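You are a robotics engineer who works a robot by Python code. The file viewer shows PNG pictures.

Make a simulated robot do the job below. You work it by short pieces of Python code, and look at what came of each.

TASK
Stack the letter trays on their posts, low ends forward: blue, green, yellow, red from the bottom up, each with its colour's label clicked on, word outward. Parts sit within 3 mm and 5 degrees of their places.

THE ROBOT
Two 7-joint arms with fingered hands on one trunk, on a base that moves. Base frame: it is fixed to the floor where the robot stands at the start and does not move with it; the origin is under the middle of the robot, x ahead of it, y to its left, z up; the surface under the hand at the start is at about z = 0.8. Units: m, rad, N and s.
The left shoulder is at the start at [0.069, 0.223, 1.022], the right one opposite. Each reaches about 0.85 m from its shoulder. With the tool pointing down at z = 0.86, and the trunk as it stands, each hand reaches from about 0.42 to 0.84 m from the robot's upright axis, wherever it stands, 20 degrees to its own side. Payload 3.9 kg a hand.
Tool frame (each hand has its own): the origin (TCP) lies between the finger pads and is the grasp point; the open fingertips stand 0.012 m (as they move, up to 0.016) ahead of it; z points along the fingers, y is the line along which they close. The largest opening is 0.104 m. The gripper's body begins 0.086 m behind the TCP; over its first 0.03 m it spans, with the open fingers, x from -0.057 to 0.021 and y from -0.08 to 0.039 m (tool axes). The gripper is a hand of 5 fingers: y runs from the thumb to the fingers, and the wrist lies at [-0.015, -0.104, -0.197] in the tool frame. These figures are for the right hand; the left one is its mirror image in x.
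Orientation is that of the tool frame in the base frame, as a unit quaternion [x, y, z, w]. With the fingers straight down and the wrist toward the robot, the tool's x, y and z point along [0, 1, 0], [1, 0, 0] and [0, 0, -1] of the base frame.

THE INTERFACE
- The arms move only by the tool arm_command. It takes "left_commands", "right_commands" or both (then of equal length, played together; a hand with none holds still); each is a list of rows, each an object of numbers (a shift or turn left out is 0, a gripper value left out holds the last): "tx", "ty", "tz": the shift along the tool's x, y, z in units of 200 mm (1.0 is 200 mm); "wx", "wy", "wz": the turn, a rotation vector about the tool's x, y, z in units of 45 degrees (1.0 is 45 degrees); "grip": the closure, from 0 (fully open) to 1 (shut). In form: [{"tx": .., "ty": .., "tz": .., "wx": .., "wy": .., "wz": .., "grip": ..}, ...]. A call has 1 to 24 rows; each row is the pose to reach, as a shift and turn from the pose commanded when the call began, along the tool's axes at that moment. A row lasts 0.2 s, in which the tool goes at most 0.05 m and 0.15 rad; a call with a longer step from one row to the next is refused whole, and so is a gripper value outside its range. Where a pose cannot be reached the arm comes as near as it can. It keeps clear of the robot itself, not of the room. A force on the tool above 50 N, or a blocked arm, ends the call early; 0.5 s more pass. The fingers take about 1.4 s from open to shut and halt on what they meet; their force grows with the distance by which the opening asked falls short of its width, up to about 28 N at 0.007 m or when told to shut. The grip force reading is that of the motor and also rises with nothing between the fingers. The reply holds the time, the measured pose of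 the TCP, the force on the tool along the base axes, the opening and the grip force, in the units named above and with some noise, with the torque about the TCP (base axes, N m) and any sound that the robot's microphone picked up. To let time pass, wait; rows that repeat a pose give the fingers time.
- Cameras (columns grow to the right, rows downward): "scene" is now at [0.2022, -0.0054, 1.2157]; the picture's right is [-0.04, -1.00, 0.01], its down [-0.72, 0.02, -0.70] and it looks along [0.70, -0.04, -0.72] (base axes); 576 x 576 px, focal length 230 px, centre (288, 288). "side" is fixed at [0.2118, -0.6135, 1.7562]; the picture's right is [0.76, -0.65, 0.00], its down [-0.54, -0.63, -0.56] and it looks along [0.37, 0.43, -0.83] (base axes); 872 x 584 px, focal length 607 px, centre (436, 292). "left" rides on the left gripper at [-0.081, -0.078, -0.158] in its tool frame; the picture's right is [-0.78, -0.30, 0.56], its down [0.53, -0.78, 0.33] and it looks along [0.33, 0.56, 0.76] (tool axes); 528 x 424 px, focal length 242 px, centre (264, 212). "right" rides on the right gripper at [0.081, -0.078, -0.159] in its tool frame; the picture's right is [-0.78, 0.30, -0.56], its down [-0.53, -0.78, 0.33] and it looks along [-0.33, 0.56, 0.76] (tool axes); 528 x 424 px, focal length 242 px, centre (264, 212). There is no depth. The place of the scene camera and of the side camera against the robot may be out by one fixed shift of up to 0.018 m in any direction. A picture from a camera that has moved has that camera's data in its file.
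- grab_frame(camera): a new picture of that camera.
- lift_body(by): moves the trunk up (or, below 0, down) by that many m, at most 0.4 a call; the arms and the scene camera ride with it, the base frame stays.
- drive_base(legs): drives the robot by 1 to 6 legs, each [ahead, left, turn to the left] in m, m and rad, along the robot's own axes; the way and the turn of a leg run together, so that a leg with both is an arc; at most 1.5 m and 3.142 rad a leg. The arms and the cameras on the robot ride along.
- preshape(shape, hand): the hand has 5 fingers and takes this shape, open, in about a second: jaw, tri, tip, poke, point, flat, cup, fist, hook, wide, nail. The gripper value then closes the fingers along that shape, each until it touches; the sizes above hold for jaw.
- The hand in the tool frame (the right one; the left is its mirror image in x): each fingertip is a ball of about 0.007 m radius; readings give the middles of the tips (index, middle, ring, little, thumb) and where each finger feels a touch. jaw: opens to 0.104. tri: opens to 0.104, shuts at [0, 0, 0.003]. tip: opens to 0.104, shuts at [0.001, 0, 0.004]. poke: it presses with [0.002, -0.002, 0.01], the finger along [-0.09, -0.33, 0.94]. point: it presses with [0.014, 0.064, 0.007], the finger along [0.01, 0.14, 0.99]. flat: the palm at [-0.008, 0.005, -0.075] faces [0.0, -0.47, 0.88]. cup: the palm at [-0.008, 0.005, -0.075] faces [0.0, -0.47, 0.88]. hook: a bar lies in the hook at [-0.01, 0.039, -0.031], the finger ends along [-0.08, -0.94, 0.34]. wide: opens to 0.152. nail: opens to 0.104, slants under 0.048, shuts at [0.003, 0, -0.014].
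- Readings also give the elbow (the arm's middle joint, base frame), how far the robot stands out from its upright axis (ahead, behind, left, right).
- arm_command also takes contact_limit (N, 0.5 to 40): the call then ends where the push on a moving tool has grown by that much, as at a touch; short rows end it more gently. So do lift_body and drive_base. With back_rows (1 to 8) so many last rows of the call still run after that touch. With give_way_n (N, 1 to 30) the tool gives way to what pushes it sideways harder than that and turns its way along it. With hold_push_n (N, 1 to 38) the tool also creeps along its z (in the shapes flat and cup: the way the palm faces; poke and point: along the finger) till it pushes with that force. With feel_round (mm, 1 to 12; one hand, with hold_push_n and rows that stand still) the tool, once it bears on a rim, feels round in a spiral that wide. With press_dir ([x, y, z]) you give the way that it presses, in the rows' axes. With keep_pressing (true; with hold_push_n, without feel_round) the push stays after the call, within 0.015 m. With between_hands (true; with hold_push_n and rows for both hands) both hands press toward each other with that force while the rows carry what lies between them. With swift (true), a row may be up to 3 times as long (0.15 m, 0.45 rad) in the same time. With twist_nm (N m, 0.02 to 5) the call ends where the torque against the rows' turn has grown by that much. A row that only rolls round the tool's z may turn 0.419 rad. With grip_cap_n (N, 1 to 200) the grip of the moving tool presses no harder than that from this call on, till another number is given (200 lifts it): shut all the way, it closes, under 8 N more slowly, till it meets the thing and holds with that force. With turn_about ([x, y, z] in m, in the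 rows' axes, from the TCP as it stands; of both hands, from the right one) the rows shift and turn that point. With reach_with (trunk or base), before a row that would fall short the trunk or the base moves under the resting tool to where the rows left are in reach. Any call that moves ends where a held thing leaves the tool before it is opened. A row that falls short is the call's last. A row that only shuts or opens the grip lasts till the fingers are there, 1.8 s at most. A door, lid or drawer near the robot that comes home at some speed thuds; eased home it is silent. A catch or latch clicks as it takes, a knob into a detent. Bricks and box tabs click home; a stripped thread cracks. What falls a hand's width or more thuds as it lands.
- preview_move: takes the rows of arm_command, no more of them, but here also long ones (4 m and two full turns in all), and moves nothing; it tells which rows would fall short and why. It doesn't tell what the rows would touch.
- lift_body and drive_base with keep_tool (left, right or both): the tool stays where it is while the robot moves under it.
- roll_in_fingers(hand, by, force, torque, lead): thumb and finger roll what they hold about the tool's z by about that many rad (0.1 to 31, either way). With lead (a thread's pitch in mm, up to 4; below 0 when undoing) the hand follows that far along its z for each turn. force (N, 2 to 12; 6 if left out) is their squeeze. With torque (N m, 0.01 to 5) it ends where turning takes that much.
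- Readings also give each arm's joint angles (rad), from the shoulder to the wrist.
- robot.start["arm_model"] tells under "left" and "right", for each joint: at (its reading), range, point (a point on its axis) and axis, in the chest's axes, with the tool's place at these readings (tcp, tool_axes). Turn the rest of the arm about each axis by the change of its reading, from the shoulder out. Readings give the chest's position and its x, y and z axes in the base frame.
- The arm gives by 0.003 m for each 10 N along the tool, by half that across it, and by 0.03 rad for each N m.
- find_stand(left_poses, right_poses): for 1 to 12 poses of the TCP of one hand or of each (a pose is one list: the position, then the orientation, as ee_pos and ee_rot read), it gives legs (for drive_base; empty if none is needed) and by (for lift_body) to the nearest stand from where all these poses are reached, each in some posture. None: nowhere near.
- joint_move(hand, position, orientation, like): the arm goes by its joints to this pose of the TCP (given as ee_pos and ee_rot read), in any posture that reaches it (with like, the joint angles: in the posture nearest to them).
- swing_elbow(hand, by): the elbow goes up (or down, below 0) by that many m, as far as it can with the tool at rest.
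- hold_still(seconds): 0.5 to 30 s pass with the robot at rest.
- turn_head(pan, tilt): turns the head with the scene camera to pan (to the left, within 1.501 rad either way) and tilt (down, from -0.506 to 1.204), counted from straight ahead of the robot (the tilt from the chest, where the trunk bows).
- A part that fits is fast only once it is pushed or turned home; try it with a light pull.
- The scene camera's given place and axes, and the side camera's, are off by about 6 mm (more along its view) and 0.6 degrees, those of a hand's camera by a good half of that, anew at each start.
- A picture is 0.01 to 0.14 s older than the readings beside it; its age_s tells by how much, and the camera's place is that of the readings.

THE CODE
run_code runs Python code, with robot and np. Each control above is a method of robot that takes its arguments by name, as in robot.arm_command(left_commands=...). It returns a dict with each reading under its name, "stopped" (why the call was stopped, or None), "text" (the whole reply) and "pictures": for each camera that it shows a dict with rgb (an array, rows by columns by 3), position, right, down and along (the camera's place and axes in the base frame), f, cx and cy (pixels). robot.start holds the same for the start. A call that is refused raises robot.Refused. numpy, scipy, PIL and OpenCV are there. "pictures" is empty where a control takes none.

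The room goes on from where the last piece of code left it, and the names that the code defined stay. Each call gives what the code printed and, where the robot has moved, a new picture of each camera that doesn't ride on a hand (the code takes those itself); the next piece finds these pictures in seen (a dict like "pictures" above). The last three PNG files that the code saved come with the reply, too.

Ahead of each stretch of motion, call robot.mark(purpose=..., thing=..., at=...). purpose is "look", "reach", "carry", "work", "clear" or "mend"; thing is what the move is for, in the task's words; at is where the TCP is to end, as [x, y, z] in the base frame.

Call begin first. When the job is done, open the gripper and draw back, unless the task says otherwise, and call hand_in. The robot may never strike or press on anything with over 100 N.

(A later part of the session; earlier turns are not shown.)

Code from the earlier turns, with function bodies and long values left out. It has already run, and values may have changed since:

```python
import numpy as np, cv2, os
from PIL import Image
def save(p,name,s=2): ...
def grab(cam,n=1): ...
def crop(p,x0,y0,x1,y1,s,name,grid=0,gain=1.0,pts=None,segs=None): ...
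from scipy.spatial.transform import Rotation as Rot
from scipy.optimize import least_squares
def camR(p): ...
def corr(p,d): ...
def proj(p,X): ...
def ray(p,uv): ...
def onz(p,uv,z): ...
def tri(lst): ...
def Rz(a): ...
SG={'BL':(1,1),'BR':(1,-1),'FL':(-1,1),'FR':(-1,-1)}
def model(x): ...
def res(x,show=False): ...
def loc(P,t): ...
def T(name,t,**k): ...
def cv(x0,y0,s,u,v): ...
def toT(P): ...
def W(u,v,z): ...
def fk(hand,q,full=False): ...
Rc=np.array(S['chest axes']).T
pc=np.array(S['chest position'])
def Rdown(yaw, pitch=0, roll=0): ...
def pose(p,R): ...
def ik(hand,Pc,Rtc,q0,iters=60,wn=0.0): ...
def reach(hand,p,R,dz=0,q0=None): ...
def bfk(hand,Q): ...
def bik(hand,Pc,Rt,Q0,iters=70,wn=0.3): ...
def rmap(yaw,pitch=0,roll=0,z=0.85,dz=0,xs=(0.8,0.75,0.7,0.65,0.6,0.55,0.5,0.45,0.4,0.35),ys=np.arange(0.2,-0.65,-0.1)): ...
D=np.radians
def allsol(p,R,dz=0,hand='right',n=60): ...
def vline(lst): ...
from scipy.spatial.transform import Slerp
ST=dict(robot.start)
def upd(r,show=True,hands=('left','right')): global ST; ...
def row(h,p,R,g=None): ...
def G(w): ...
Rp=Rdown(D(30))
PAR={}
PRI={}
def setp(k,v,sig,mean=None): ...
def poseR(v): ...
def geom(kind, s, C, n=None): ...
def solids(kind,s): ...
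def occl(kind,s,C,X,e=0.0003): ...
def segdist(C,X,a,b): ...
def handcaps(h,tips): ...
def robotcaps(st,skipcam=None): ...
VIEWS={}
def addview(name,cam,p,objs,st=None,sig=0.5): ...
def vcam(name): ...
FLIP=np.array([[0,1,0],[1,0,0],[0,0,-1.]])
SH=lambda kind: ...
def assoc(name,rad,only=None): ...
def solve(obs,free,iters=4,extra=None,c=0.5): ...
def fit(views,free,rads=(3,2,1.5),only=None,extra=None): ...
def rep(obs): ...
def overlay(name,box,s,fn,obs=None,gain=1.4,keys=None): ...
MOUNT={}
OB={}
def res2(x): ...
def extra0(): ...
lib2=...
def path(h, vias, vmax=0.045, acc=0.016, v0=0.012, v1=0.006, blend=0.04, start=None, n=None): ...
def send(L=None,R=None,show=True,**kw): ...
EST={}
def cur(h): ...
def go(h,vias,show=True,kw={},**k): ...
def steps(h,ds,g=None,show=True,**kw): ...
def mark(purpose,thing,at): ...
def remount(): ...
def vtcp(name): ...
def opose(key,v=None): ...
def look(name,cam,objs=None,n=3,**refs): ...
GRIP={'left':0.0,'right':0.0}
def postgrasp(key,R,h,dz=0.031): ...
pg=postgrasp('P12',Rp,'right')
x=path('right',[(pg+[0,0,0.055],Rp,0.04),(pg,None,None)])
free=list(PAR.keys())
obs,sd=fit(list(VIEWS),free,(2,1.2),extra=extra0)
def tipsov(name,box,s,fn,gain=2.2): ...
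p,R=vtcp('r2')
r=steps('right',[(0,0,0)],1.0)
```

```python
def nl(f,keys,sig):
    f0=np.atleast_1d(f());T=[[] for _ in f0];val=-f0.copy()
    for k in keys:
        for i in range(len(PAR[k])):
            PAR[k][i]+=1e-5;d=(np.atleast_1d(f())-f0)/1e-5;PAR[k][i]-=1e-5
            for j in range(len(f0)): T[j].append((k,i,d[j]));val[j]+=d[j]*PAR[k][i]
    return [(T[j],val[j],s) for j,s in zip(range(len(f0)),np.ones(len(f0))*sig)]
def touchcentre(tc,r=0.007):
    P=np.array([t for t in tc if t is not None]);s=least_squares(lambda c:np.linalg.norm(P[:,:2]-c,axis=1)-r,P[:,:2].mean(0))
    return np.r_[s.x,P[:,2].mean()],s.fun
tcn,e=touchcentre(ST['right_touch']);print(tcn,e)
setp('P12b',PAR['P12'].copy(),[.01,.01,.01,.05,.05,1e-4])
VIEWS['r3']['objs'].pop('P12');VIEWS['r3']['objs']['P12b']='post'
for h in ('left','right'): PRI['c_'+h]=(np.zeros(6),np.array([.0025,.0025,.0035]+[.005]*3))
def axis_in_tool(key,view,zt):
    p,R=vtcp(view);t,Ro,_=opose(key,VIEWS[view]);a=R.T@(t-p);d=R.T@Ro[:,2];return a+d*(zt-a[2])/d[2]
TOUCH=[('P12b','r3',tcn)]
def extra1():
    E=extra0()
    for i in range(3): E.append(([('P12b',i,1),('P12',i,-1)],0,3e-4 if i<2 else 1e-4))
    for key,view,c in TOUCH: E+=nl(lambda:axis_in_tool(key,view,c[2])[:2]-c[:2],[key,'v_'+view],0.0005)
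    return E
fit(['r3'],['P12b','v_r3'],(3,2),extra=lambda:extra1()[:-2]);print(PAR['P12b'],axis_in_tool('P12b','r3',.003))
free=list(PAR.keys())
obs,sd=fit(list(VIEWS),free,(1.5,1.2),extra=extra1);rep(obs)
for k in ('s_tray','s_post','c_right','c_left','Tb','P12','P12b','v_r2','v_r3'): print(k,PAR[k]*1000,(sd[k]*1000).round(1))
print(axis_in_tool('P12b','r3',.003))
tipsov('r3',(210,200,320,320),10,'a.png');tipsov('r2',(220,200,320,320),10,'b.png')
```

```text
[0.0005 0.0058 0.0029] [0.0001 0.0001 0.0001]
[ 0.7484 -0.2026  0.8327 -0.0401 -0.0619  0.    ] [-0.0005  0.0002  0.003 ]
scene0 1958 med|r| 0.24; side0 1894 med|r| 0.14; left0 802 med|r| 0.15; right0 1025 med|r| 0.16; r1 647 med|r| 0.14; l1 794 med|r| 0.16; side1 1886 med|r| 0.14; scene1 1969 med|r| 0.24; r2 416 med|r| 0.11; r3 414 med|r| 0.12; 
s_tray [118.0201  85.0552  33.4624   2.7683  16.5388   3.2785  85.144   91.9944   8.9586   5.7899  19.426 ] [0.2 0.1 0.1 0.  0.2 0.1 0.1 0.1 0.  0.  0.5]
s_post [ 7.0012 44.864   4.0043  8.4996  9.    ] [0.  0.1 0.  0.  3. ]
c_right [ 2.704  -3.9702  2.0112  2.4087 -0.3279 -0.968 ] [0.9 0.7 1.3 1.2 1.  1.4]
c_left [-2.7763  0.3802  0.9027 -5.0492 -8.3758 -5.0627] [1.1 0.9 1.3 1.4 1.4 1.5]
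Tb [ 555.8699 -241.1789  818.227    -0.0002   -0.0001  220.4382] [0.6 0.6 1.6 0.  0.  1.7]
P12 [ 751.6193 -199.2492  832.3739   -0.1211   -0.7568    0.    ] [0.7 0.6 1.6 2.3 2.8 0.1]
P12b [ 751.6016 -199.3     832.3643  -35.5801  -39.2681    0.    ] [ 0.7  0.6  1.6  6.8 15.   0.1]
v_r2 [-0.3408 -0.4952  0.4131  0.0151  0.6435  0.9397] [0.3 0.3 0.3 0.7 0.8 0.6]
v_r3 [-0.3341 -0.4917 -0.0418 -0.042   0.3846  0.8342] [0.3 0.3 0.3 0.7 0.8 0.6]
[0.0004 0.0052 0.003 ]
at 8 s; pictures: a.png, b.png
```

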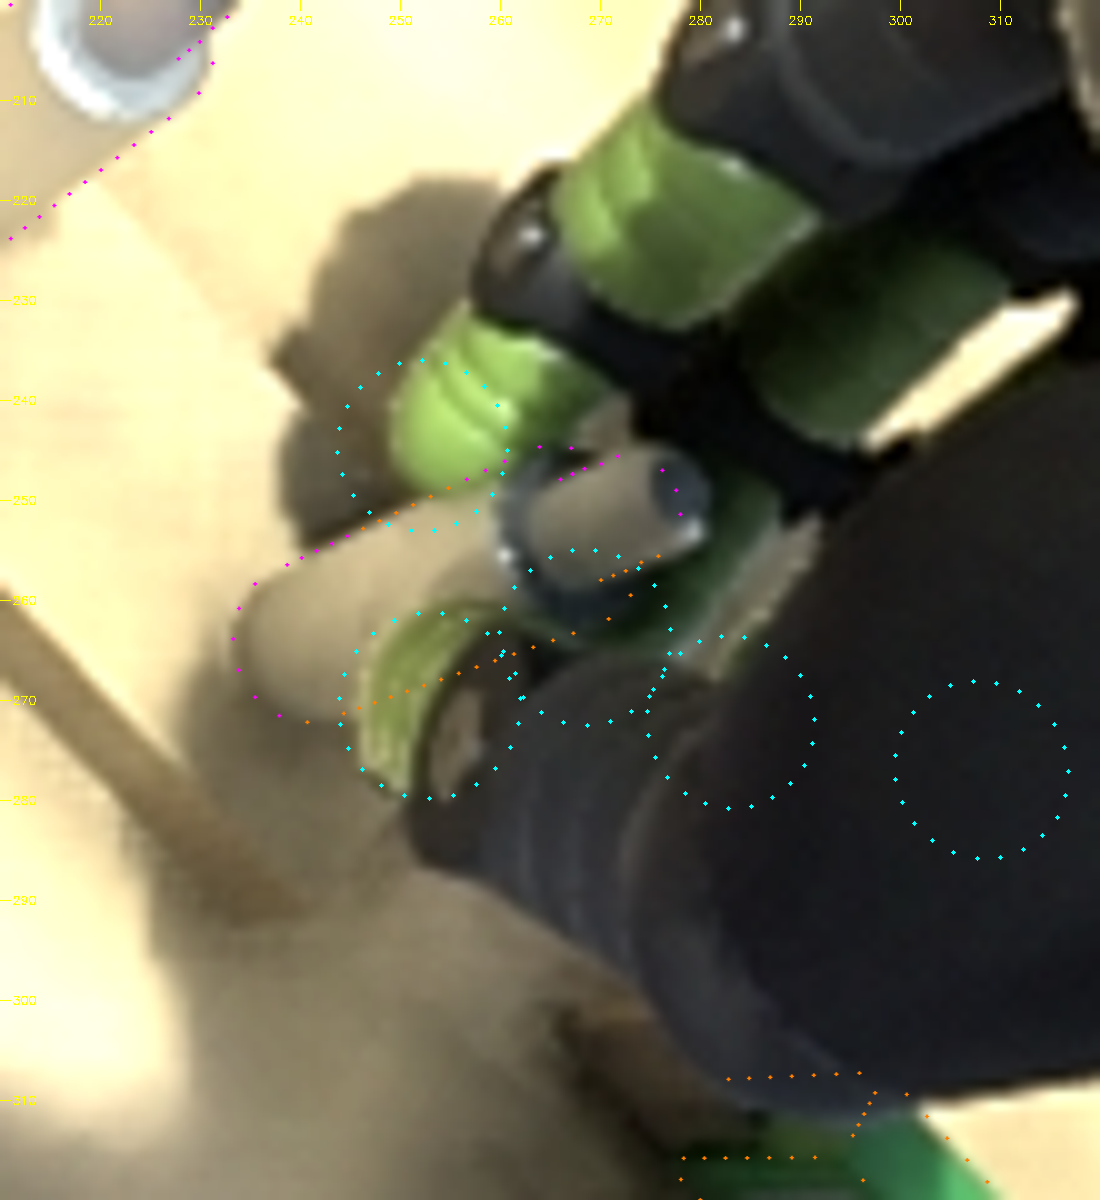

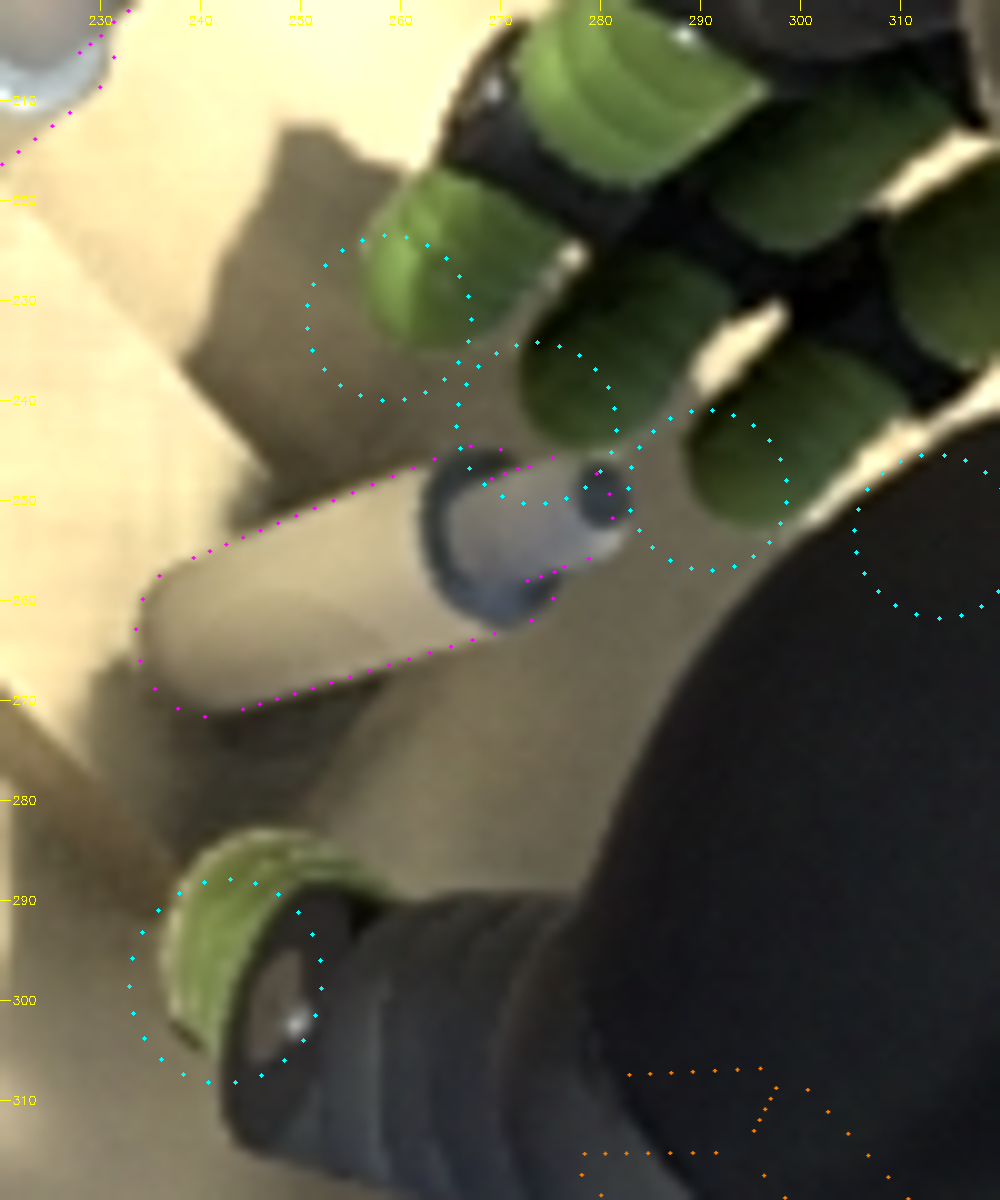

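```python
def sock(key,name,z=None):
    s=PAR['s_tray'];t,R,_=opose(key);g=SG[name];return t+R@np.array([g[0]*s[6],g[1]*s[7],s[2] if z is None else z])
# height of the spigot's top disc
for nm,uv,key in (('r2',(279.7,249.5),'P12'),('r2',(230.6,195.6),'P11')):
    cam=vcam(nm);zs=np.arange(.05,.065,.0002);d=[np.linalg.norm(proj(cam,PAR[key][:3]+[0,0,z])-uv) for z in zs];print(zs[np.argmin(d)],min(d))
p,R=vtcp('r3');EST['right']=(p,R)
off=PAR['P12b'][:3]-p;print(off)
tgt=sock('Tb','FR')+[0,0,0.012+0.008]-off
print(tgt)
mark('carry','post',sock('Tb','FR')-off)
x=path('right',[(p+[0,0,0.062],Rp,None),(tgt+[0,0,0.025],None,None),(tgt,None,None)],v0=0.006,blend=0.035)
print(np.array([a[0] for a in x]))
r=send(R=x);print(r['right_fingertips'])
OB.pop('P12')
setp('R:P12',np.r_[(R@FLIP).T@off,0,0,0],[.004,.004,.0003,.06,.06,1e-4])
look('r4','right',{**OB,'R:P12':'postf'})
overlay('r4',(0,0,528,424),2.5,'a.png');overlay('r4',(200,220,300,310),12,'b.png',gain=2)
```

```text
0.05819999999999995 0.35337825625865876
0.05719999999999996 0.11062290289570915
[ 0.0055  0.0019 -0.033 ]
[ 0.4874 -0.3514  0.9046]
[[ 0.7461 -0.2012  0.8761]
 [ 0.746  -0.2013  0.8964]
 [ 0.7349 -0.2077  0.9221]
 [ 0.7017 -0.227   0.9277]
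 [ 0.6629 -0.2495  0.9281]
 [ 0.6241 -0.272   0.9284]
 [ 0.5853 -0.2945  0.9288]
 [ 0.5493 -0.3155  0.9291]
 [ 0.5201 -0.3325  0.9294]
 [ 0.4979 -0.3453  0.9266]
 [ 0.4876 -0.3513  0.9146]
 [ 0.4874 -0.3514  0.9046]]
t 10.7 stopped: stopped in row 9 (right hand): the held thing left the tool; the commanded pose is now the measured one
  right [0.567, -0.3052, 0.9297] T [ 0.0016 -0.0661  0.9297] [0.5, 0.866, 0.001, 0.006] F [1.0, -0.7, -0.9] M [-0.04, -0.03, 0.02] w 0.0001 gf 28.5 elbowT [-0.377 -0.195  1.034] q [1.831, 1.131, -1.304, 1.698, 1.59, -1.223, 0.058]
  extra {"right joints allow a turn about the tool's z of": [3.142, -1.745], 'heard': 'thud', 'stopped in row 9 (right hand)': 'the held thing left the tool; the commanded pose is now the measured one'}
[[0.0059, -0.0023, 0.0001], [-0.0112, -0.0046, -0.0008], [-0.0272, 0.0038, 0.001], [-0.0435, 0.0054, -0.0118], [-0.0004, 0.02, -0.0104]]
at 11 s; pictures: scene, side, a.png, b.png
```

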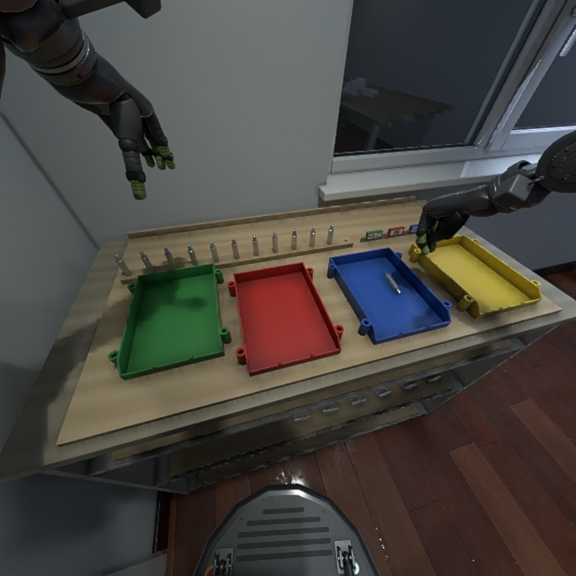

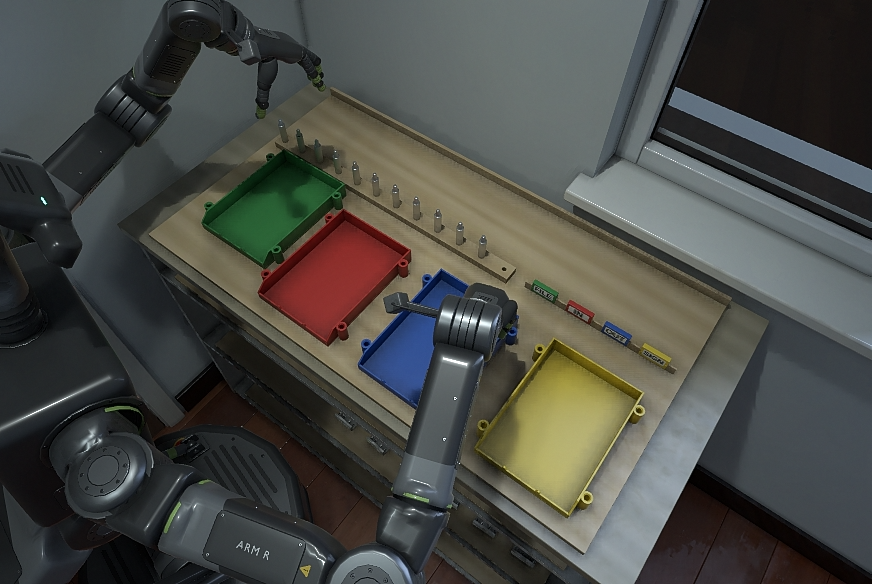

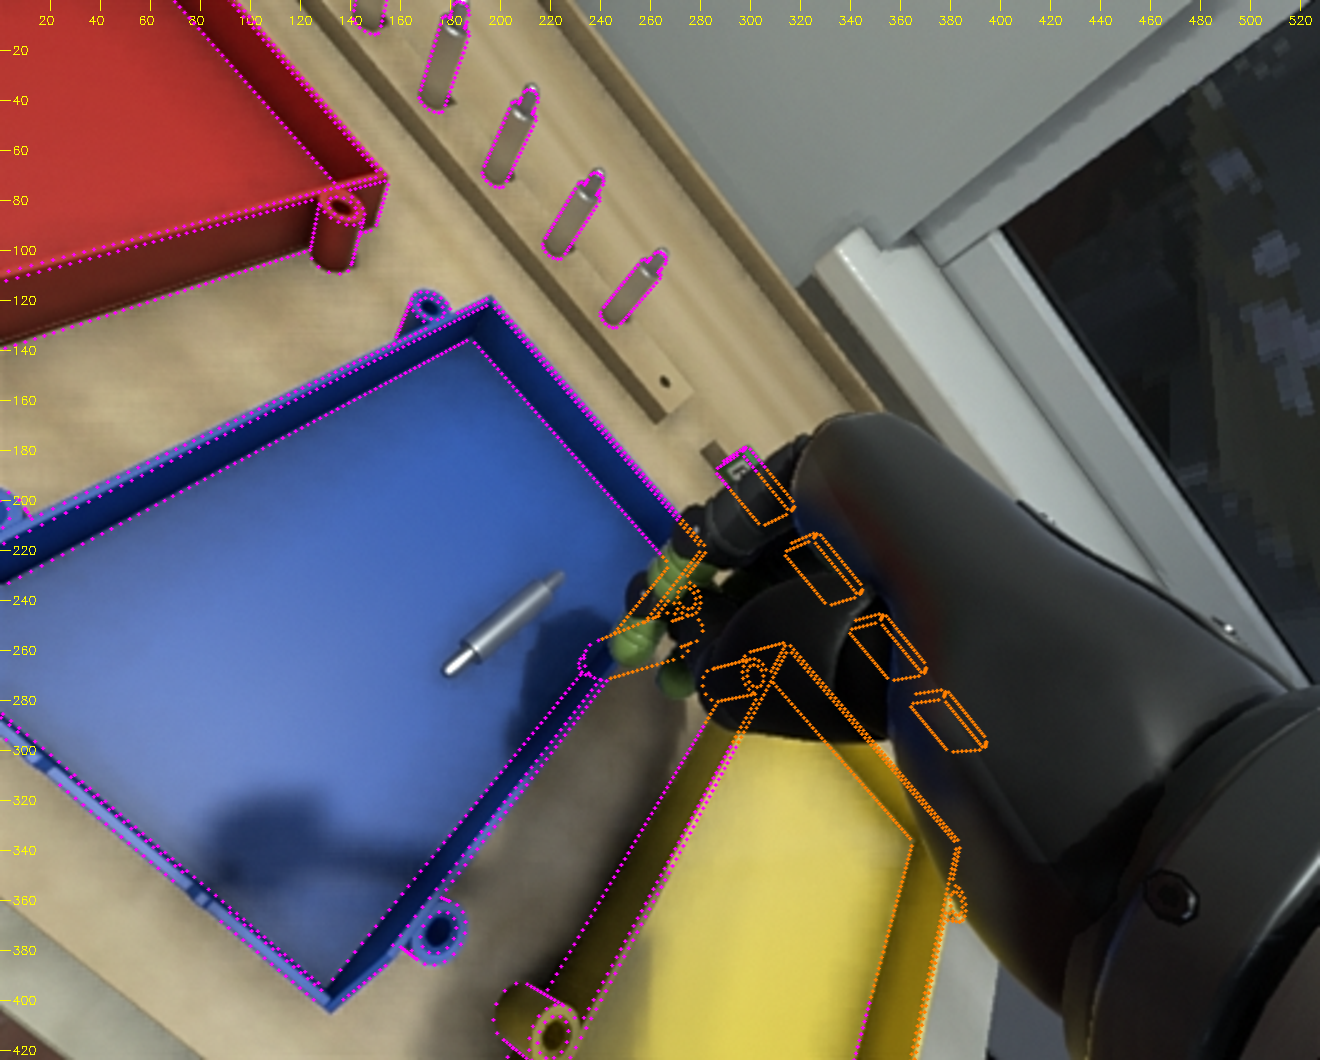

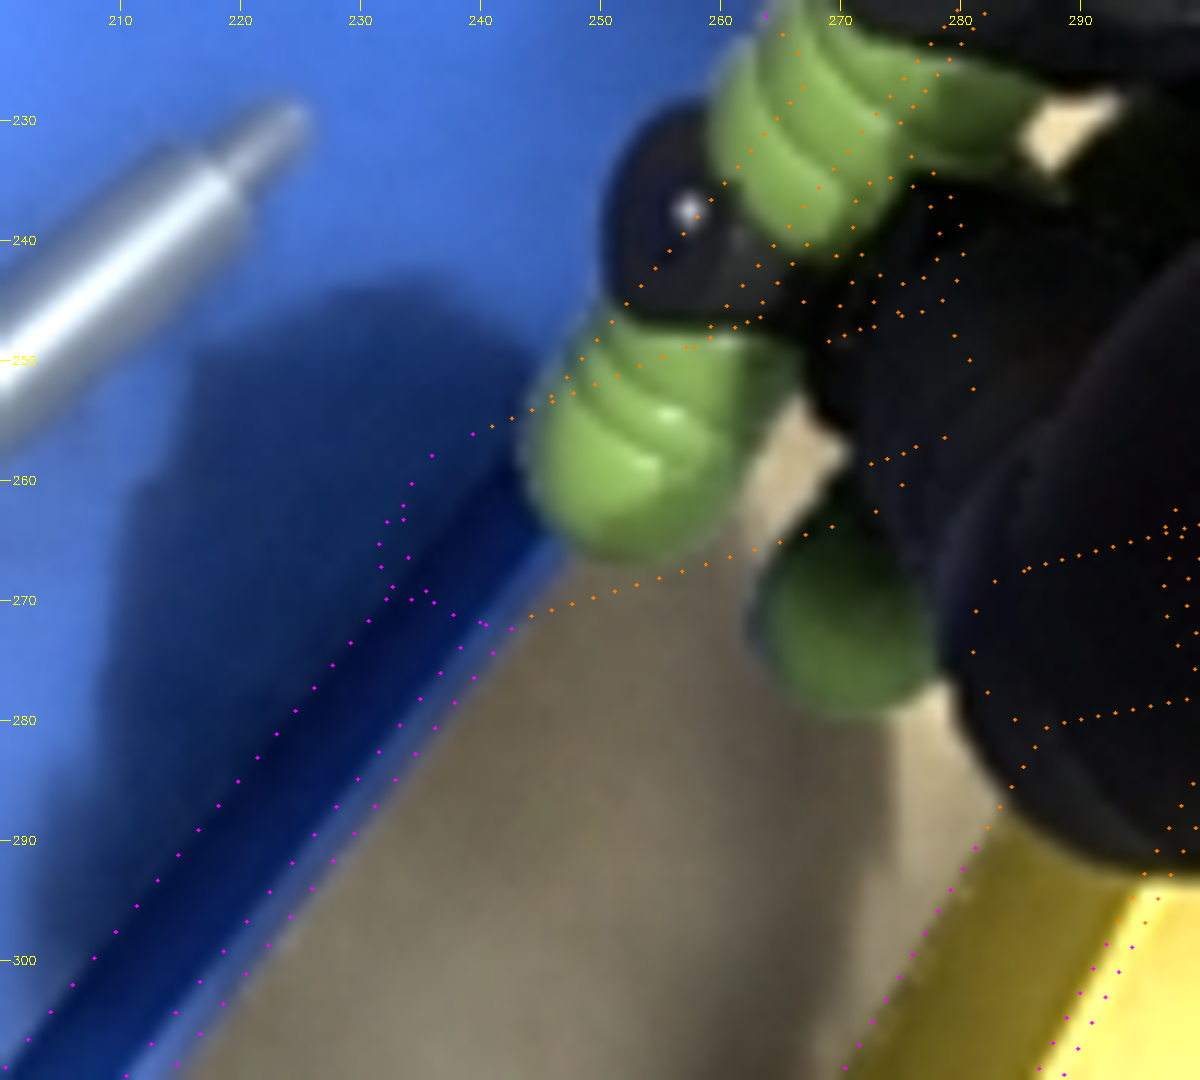

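```python
VIEWS['r4']['objs'].pop('R:P12');PAR.pop('R:P12')
PAR['s_post'][3:5]=.0092;PRI['s_post'][0][3:5]=.0092;PRI['s_post'][1][3:5]=1e-5
look('scene4','scene');look('side4','side')
setp('Tb4',PAR['Tb'].copy(),[.02,.02,1e-4,1e-5,1e-5,.05])
for k in ('r4','scene4','side4'): VIEWS[k]['objs'].pop('Tb');VIEWS[k]['objs']['Tb4']='tray'
PRI['Tb4'][1][2]=.02
ex=lambda:extra1()+[([('Tb4',2,1),('Tb',2,-1)],0,1e-5)]
free=list(PAR.keys())
obs,sd=fit(list(VIEWS),free,(2,1.2),extra=ex);rep(obs)
for k in ('s_tray','s_post','c_right','c_left','Tb','Tb4','P11','v_r4'): print(k,PAR[k]*1000,(sd[k]*1000).round(1))
print(axis_in_tool('P12b','r3',.003))
crop(VIEWS['r4']['p'],165,215,240,285,14,'a.png',10,1.5)
crop(VIEWS['scene4']['p'],372,260,416,304,20,'b.png',10,1.5)
tipsov('r4',(230,205,320,300),10,'c.png')
```

```text
scene0 1960 med|r| 0.24; side0 1898 med|r| 0.14; left0 801 med|r| 0.16; right0 1025 med|r| 0.17; r1 653 med|r| 0.14; l1 789 med|r| 0.16; side1 1897 med|r| 0.14; scene1 1974 med|r| 0.24; r2 426 med|r| 0.11; r3 426 med|r| 0.11; r4 888 med|r| 0.17; scene4 1844 med|r| 0.24; side4 1943 med|r| 0.14; 
s_tray [117.8678  84.9614  33.56     2.7465  16.4563   3.4018  85.0457  91.9223   8.9433   5.7841  19.0497] [0.2 0.1 0.1 0.  0.1 0.1 0.1 0.1 0.  0.  0.4]
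s_post [ 6.9809 44.873   4.0072  9.2008  9.2   ] [0.  0.1 0.  0.  0. ]
c_right [ 1.7213 -3.751   1.5655  2.1711  0.5194  0.0344] [0.9 0.7 1.2 1.  0.8 1.2]
c_left [-2.6714  0.8429  0.8171 -4.7907 -8.211  -4.1606] [1.1 0.8 1.3 1.3 1.4 1.4]
Tb [ 555.0024 -240.68    818.4078   -0.0002   -0.0001  219.434 ] [0.5 0.5 1.6 0.  0.  1.5]
Tb4 [ 554.9311 -240.7323  818.4083   -0.0003   -0.0002  219.3223] [0.5 0.5 1.6 0.  0.  1.6]
P11 [ 739.3444 -148.2375  832.6049   -0.2493    1.2306    0.    ] [0.6 0.5 1.6 1.8 2.3 0.1]
v_r4 [-0.2976  0.2038  0.5279  0.2888  0.8188  0.4069] [0.3 0.3 0.3 0.6 0.7 0.5]
[0.0003 0.0053 0.003 ]
at 11 s; pictures: a.png, b.png, c.png
```

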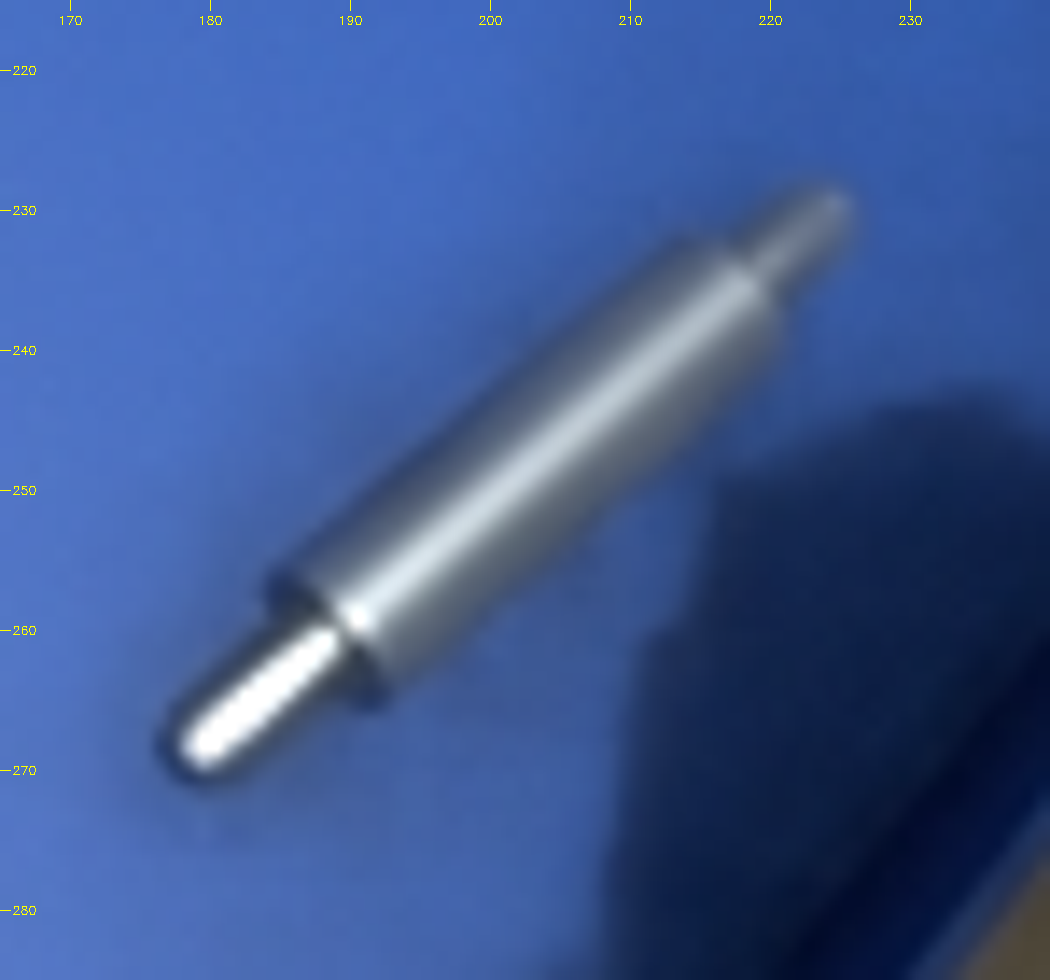

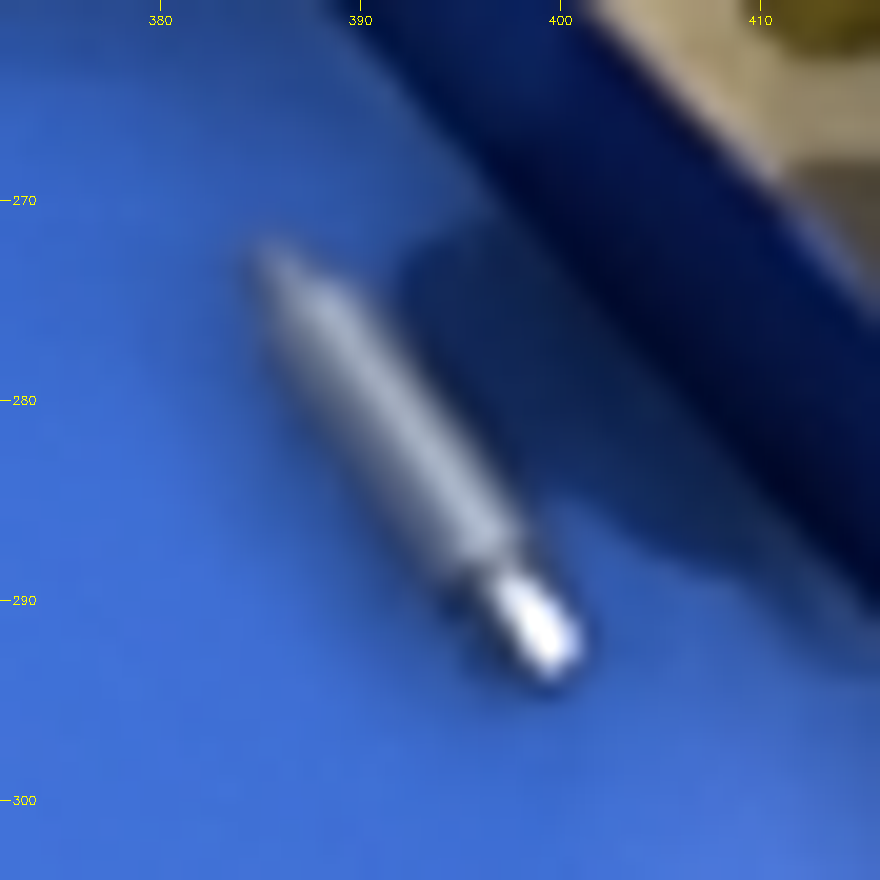

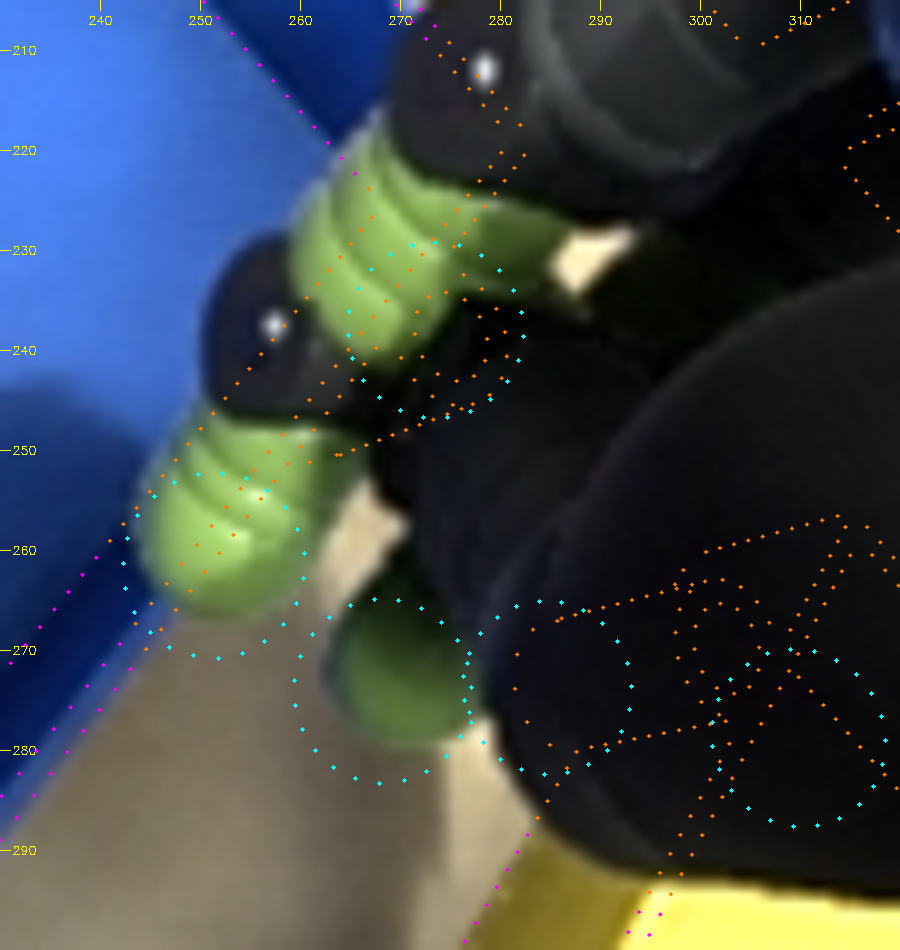

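```python
cam=vcam('r4');zf=PAR['Tb'][2]+PAR['s_tray'][5]
e=[onz(cam,uv,zf+0.007) for uv in ((178,269.3),(188.3,260.8),(217.5,235.3),(225,229))]
for a in e: print(a,toT(a))
print([np.linalg.norm(e[i+1]-e[i]) for i in range(3)]);print(proj(vcam('scene4'),np.array(e)))
pc_post=(e[1]+e[2]+e[0]+e[3])/4;ang_post=np.arctan2(*(e[3]-e[0])[1::-1]);print(pc_post,np.degrees(ang_post))
OB.pop('Tb');OB['Tb4']='tray'
mark('mend','post',pc_post)
r=upd(robot.preshape(shape='tip',hand='right'),hands=('right',));GRIP['right']=0.0;print(r['right_fingertips'])
```

```text
[ 0.5443 -0.2788  0.8288] [-0.0149 -0.0354  0.8288]
[ 0.558  -0.2771  0.8288] [-0.0012 -0.0367  0.8288]
[ 0.6037 -0.2701  0.8288] [ 0.0449 -0.0396  0.8288]
[ 0.617  -0.2683  0.8288] [ 0.0583 -0.0407  0.8288]
[np.float64(0.013786779137532087), np.float64(0.04623490891664971), np.float64(0.013431104731454327)]
[[399.7682 293.6231]
 [396.8162 289.3073]
 [387.1453 275.9422]
 [384.6194 272.3219]]
[ 0.5807 -0.2736  0.8288] 8.245525280777196
t 11.6 stopped: None
  right [0.5661, -0.3049, 0.9287] T [ 0.0007 -0.0656  0.9287] [0.501, 0.866, 0.002, 0.005] F [-0.7, -0.8, 0.6] M [-0.01, 0.02, 0.0] w 0.0926 gf 0.0 elbowT [-0.377 -0.195  1.034] q [1.831, 1.131, -1.304, 1.698, 1.59, -1.223, 0.058]
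[[0.002, 0.0546, 0.0038], [-0.0089, -0.0047, -0.0445], [-0.0253, -0.0088, -0.052], [-0.0361, -0.0086, -0.0582], [-0.0015, -0.044, 0.0055]]
at 12 s; pictures: scene, side
```

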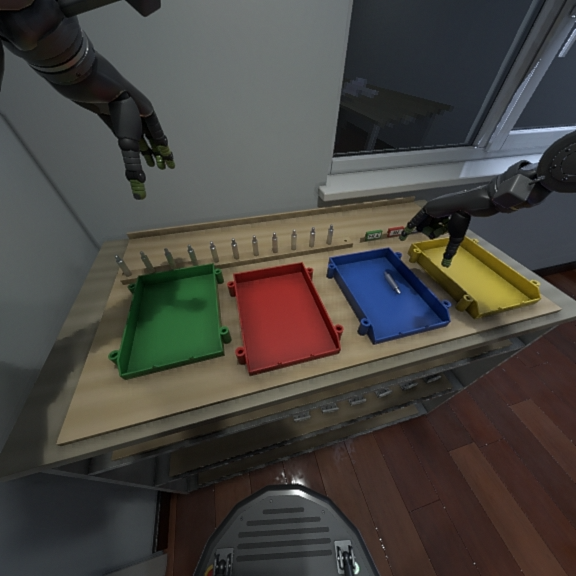

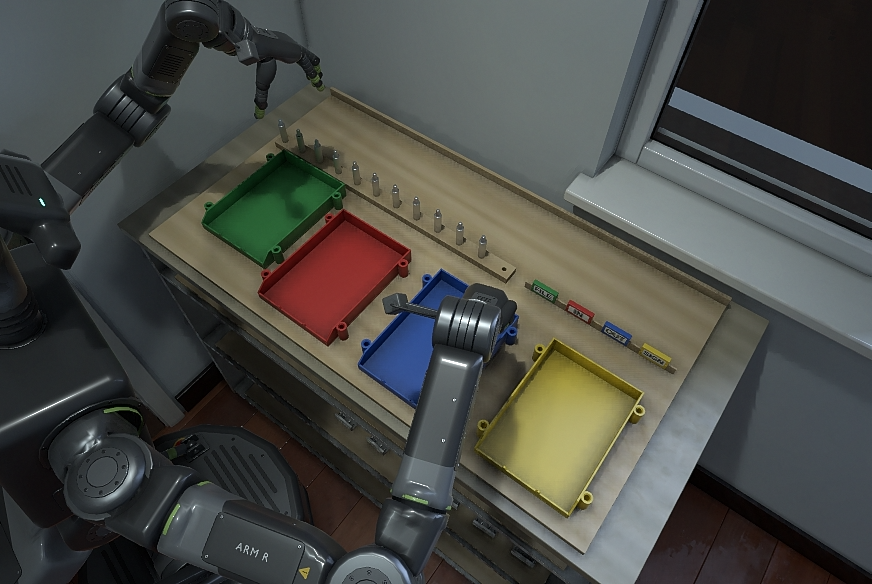

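```python
def preview(L=None,R=None):
    cmd={}
    for h,x in (('left',L),('right',R)):
        if x: cmd[h+'_commands']=[row(h,p,Rr) for p,Rr in x]
    return robot.preview_move(**cmd)['text']
Rpick=Rdown(ang_post+np.pi/2,0,D(-32))
pinch=np.array([0.0005,0,0.003])
pk=pc_post-Rpick@pinch
Rins=Rdown(D(10),0,D(58))
pins=sock('Tb4','FR')+[0,0,0.0225]-Rins@pinch
print(preview(R=[(pk+[0,0,.03],Rpick),(pk,Rpick),(pk+[0,0,.08],Rpick),(pins+[0,0,.04],Rins),(pins,Rins)]))
for p,R in ((pk,Rpick),(pins,Rins)):
    q,e,m=reach('right',p,R);print(q,e,m,toT(pc+Rc@fk('right',q,True)[2][3]))
```

```text
every row is in reach
right fingertips at the last pose, as now bent (base frame): [[0.55, -0.34, 0.875], [0.496, -0.396, 0.893], [0.494, -0.411, 0.883], [0.495, -0.422, 0.877], [0.439, -0.36, 0.873]]
[ 1.4383  1.1047 -1.1534  1.6104  1.9567 -1.0363 -1.5602] 1.469583891270759e-05 0.9029100199081666 [-0.3749 -0.1905  0.9748]
[ 0.9184  1.4367 -0.7731  1.5545  2.5501 -0.9799 -0.1223] 0.00010066581297534801 0.3122175575284518 [-0.489  -0.2047  0.9874]
at 12 s; pictures: scene, side
```

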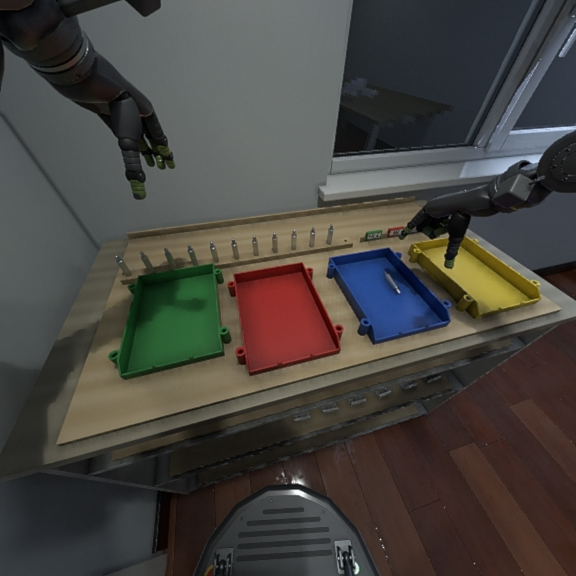

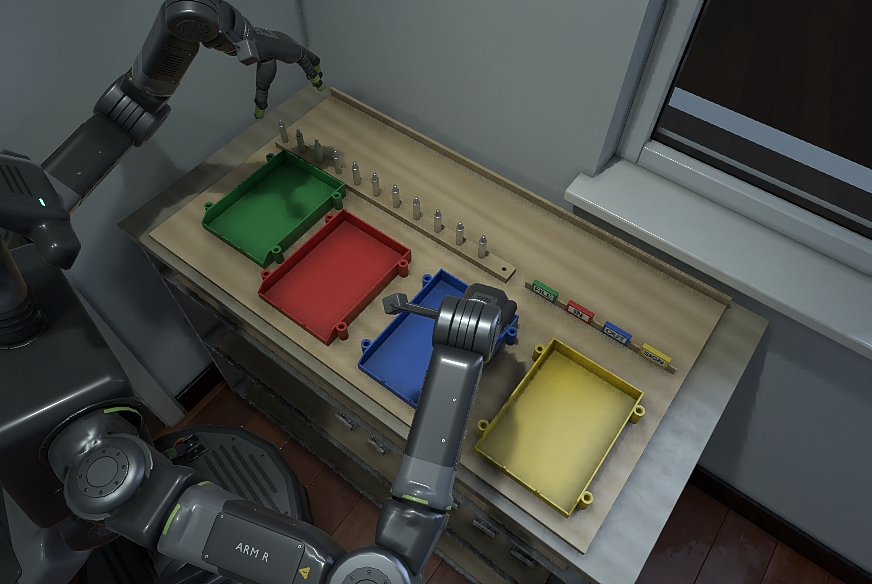

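```python
x=path('right',[(pk+[0,0,0.055],Rpick,0.028),(pk+[0,0,0.016],None,None)],blend=0.03)
print(len(x))
mark('mend','post',pk)
r=send(R=x);print(r['right_fingertips'],pk)
look('r5','right')
fit(['r5'],['v_r5'],(3,2));overlay('r5',(0,0,528,424),2.5,'a.png');
free=list(PAR.keys())
obs,sd=fit(list(VIEWS),free,(1.5,1.2),extra=ex);rep(obs)
for k in ('s_tray','c_right','c_left','Tb4','P11','v_r5'): print(k,PAR[k]*1000,(sd[k]*1000).round(1))
print(axis_in_tool('P12b','r3',.003))
tipsov('r5',(195,205,305,315),10,'b.png',gain=1.6)
```

```text
14
t 15.7 stopped: None
  right [0.58, -0.2748, 0.8487] T [ 0.0208 -0.0392  0.8487] [-0.068, 0.959, 0.018, 0.274] F [0.6, -0.3, -0.2] M [-0.04, 0.03, 0.03] w 0.0272 gf 0.1 elbowT [-0.374 -0.192  0.987] q [1.527, 1.117, -1.213, 1.62, 1.986, -1.045, -1.538]
  extra {"right joints allow a turn about the tool's z of": [0.698, -2.269]}
[[-0.0001, 0.0209, 0.0041], [-0.0092, -0.0037, -0.0473], [-0.0256, -0.0069, -0.0562], [-0.0356, -0.0081, -0.0618], [0.0, -0.0228, 0.0034]] [ 0.5796 -0.2737  0.8316]
scene0 1960 med|r| 0.24; side0 1887 med|r| 0.13; left0 799 med|r| 0.15; right0 1019 med|r| 0.17; r1 654 med|r| 0.13; l1 791 med|r| 0.15; side1 1888 med|r| 0.13; scene1 1970 med|r| 0.24; r2 430 med|r| 0.11; r3 428 med|r| 0.11; r4 902 med|r| 0.17; scene4 1843 med|r| 0.23; side4 1930 med|r| 0.14; r5 1203 med|r| 0.32; 
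s_tray [117.919   85.0171  33.4565   2.8174  16.477    3.1724  85.0226  91.9624   8.9468   5.7867  18.7197] [0.2 0.1 0.1 0.  0.1 0.1 0.1 0.1 0.  0.  0.3]
c_right [ 1.324  -3.533   2.1485  0.3433  0.8945  0.7212] [0.7 0.4 0.9 0.9 0.6 0.9]
c_left [-2.3619  1.0411  1.7292 -4.3486 -7.4206 -3.5382] [0.9 0.7 1.1 1.2 1.3 1.2]
Tb4 [ 554.8445 -240.7885  817.546    -0.0006   -0.0002  216.7665] [0.4 0.4 1.  0.  0.  1.2]
P11 [ 739.3203 -148.539   831.5194   -0.3007    1.244     0.    ] [0.4 0.5 1.  1.8 2.3 0.1]
v_r5 [ 0.988  -0.0274 -0.7744 -3.3566  0.9308  0.8979] [0.4 0.4 0.3 0.6 0.6 0.6]
[0.0001 0.0052 0.003 ]
at 16 s; pictures: scene, side, a.png, b.png
```

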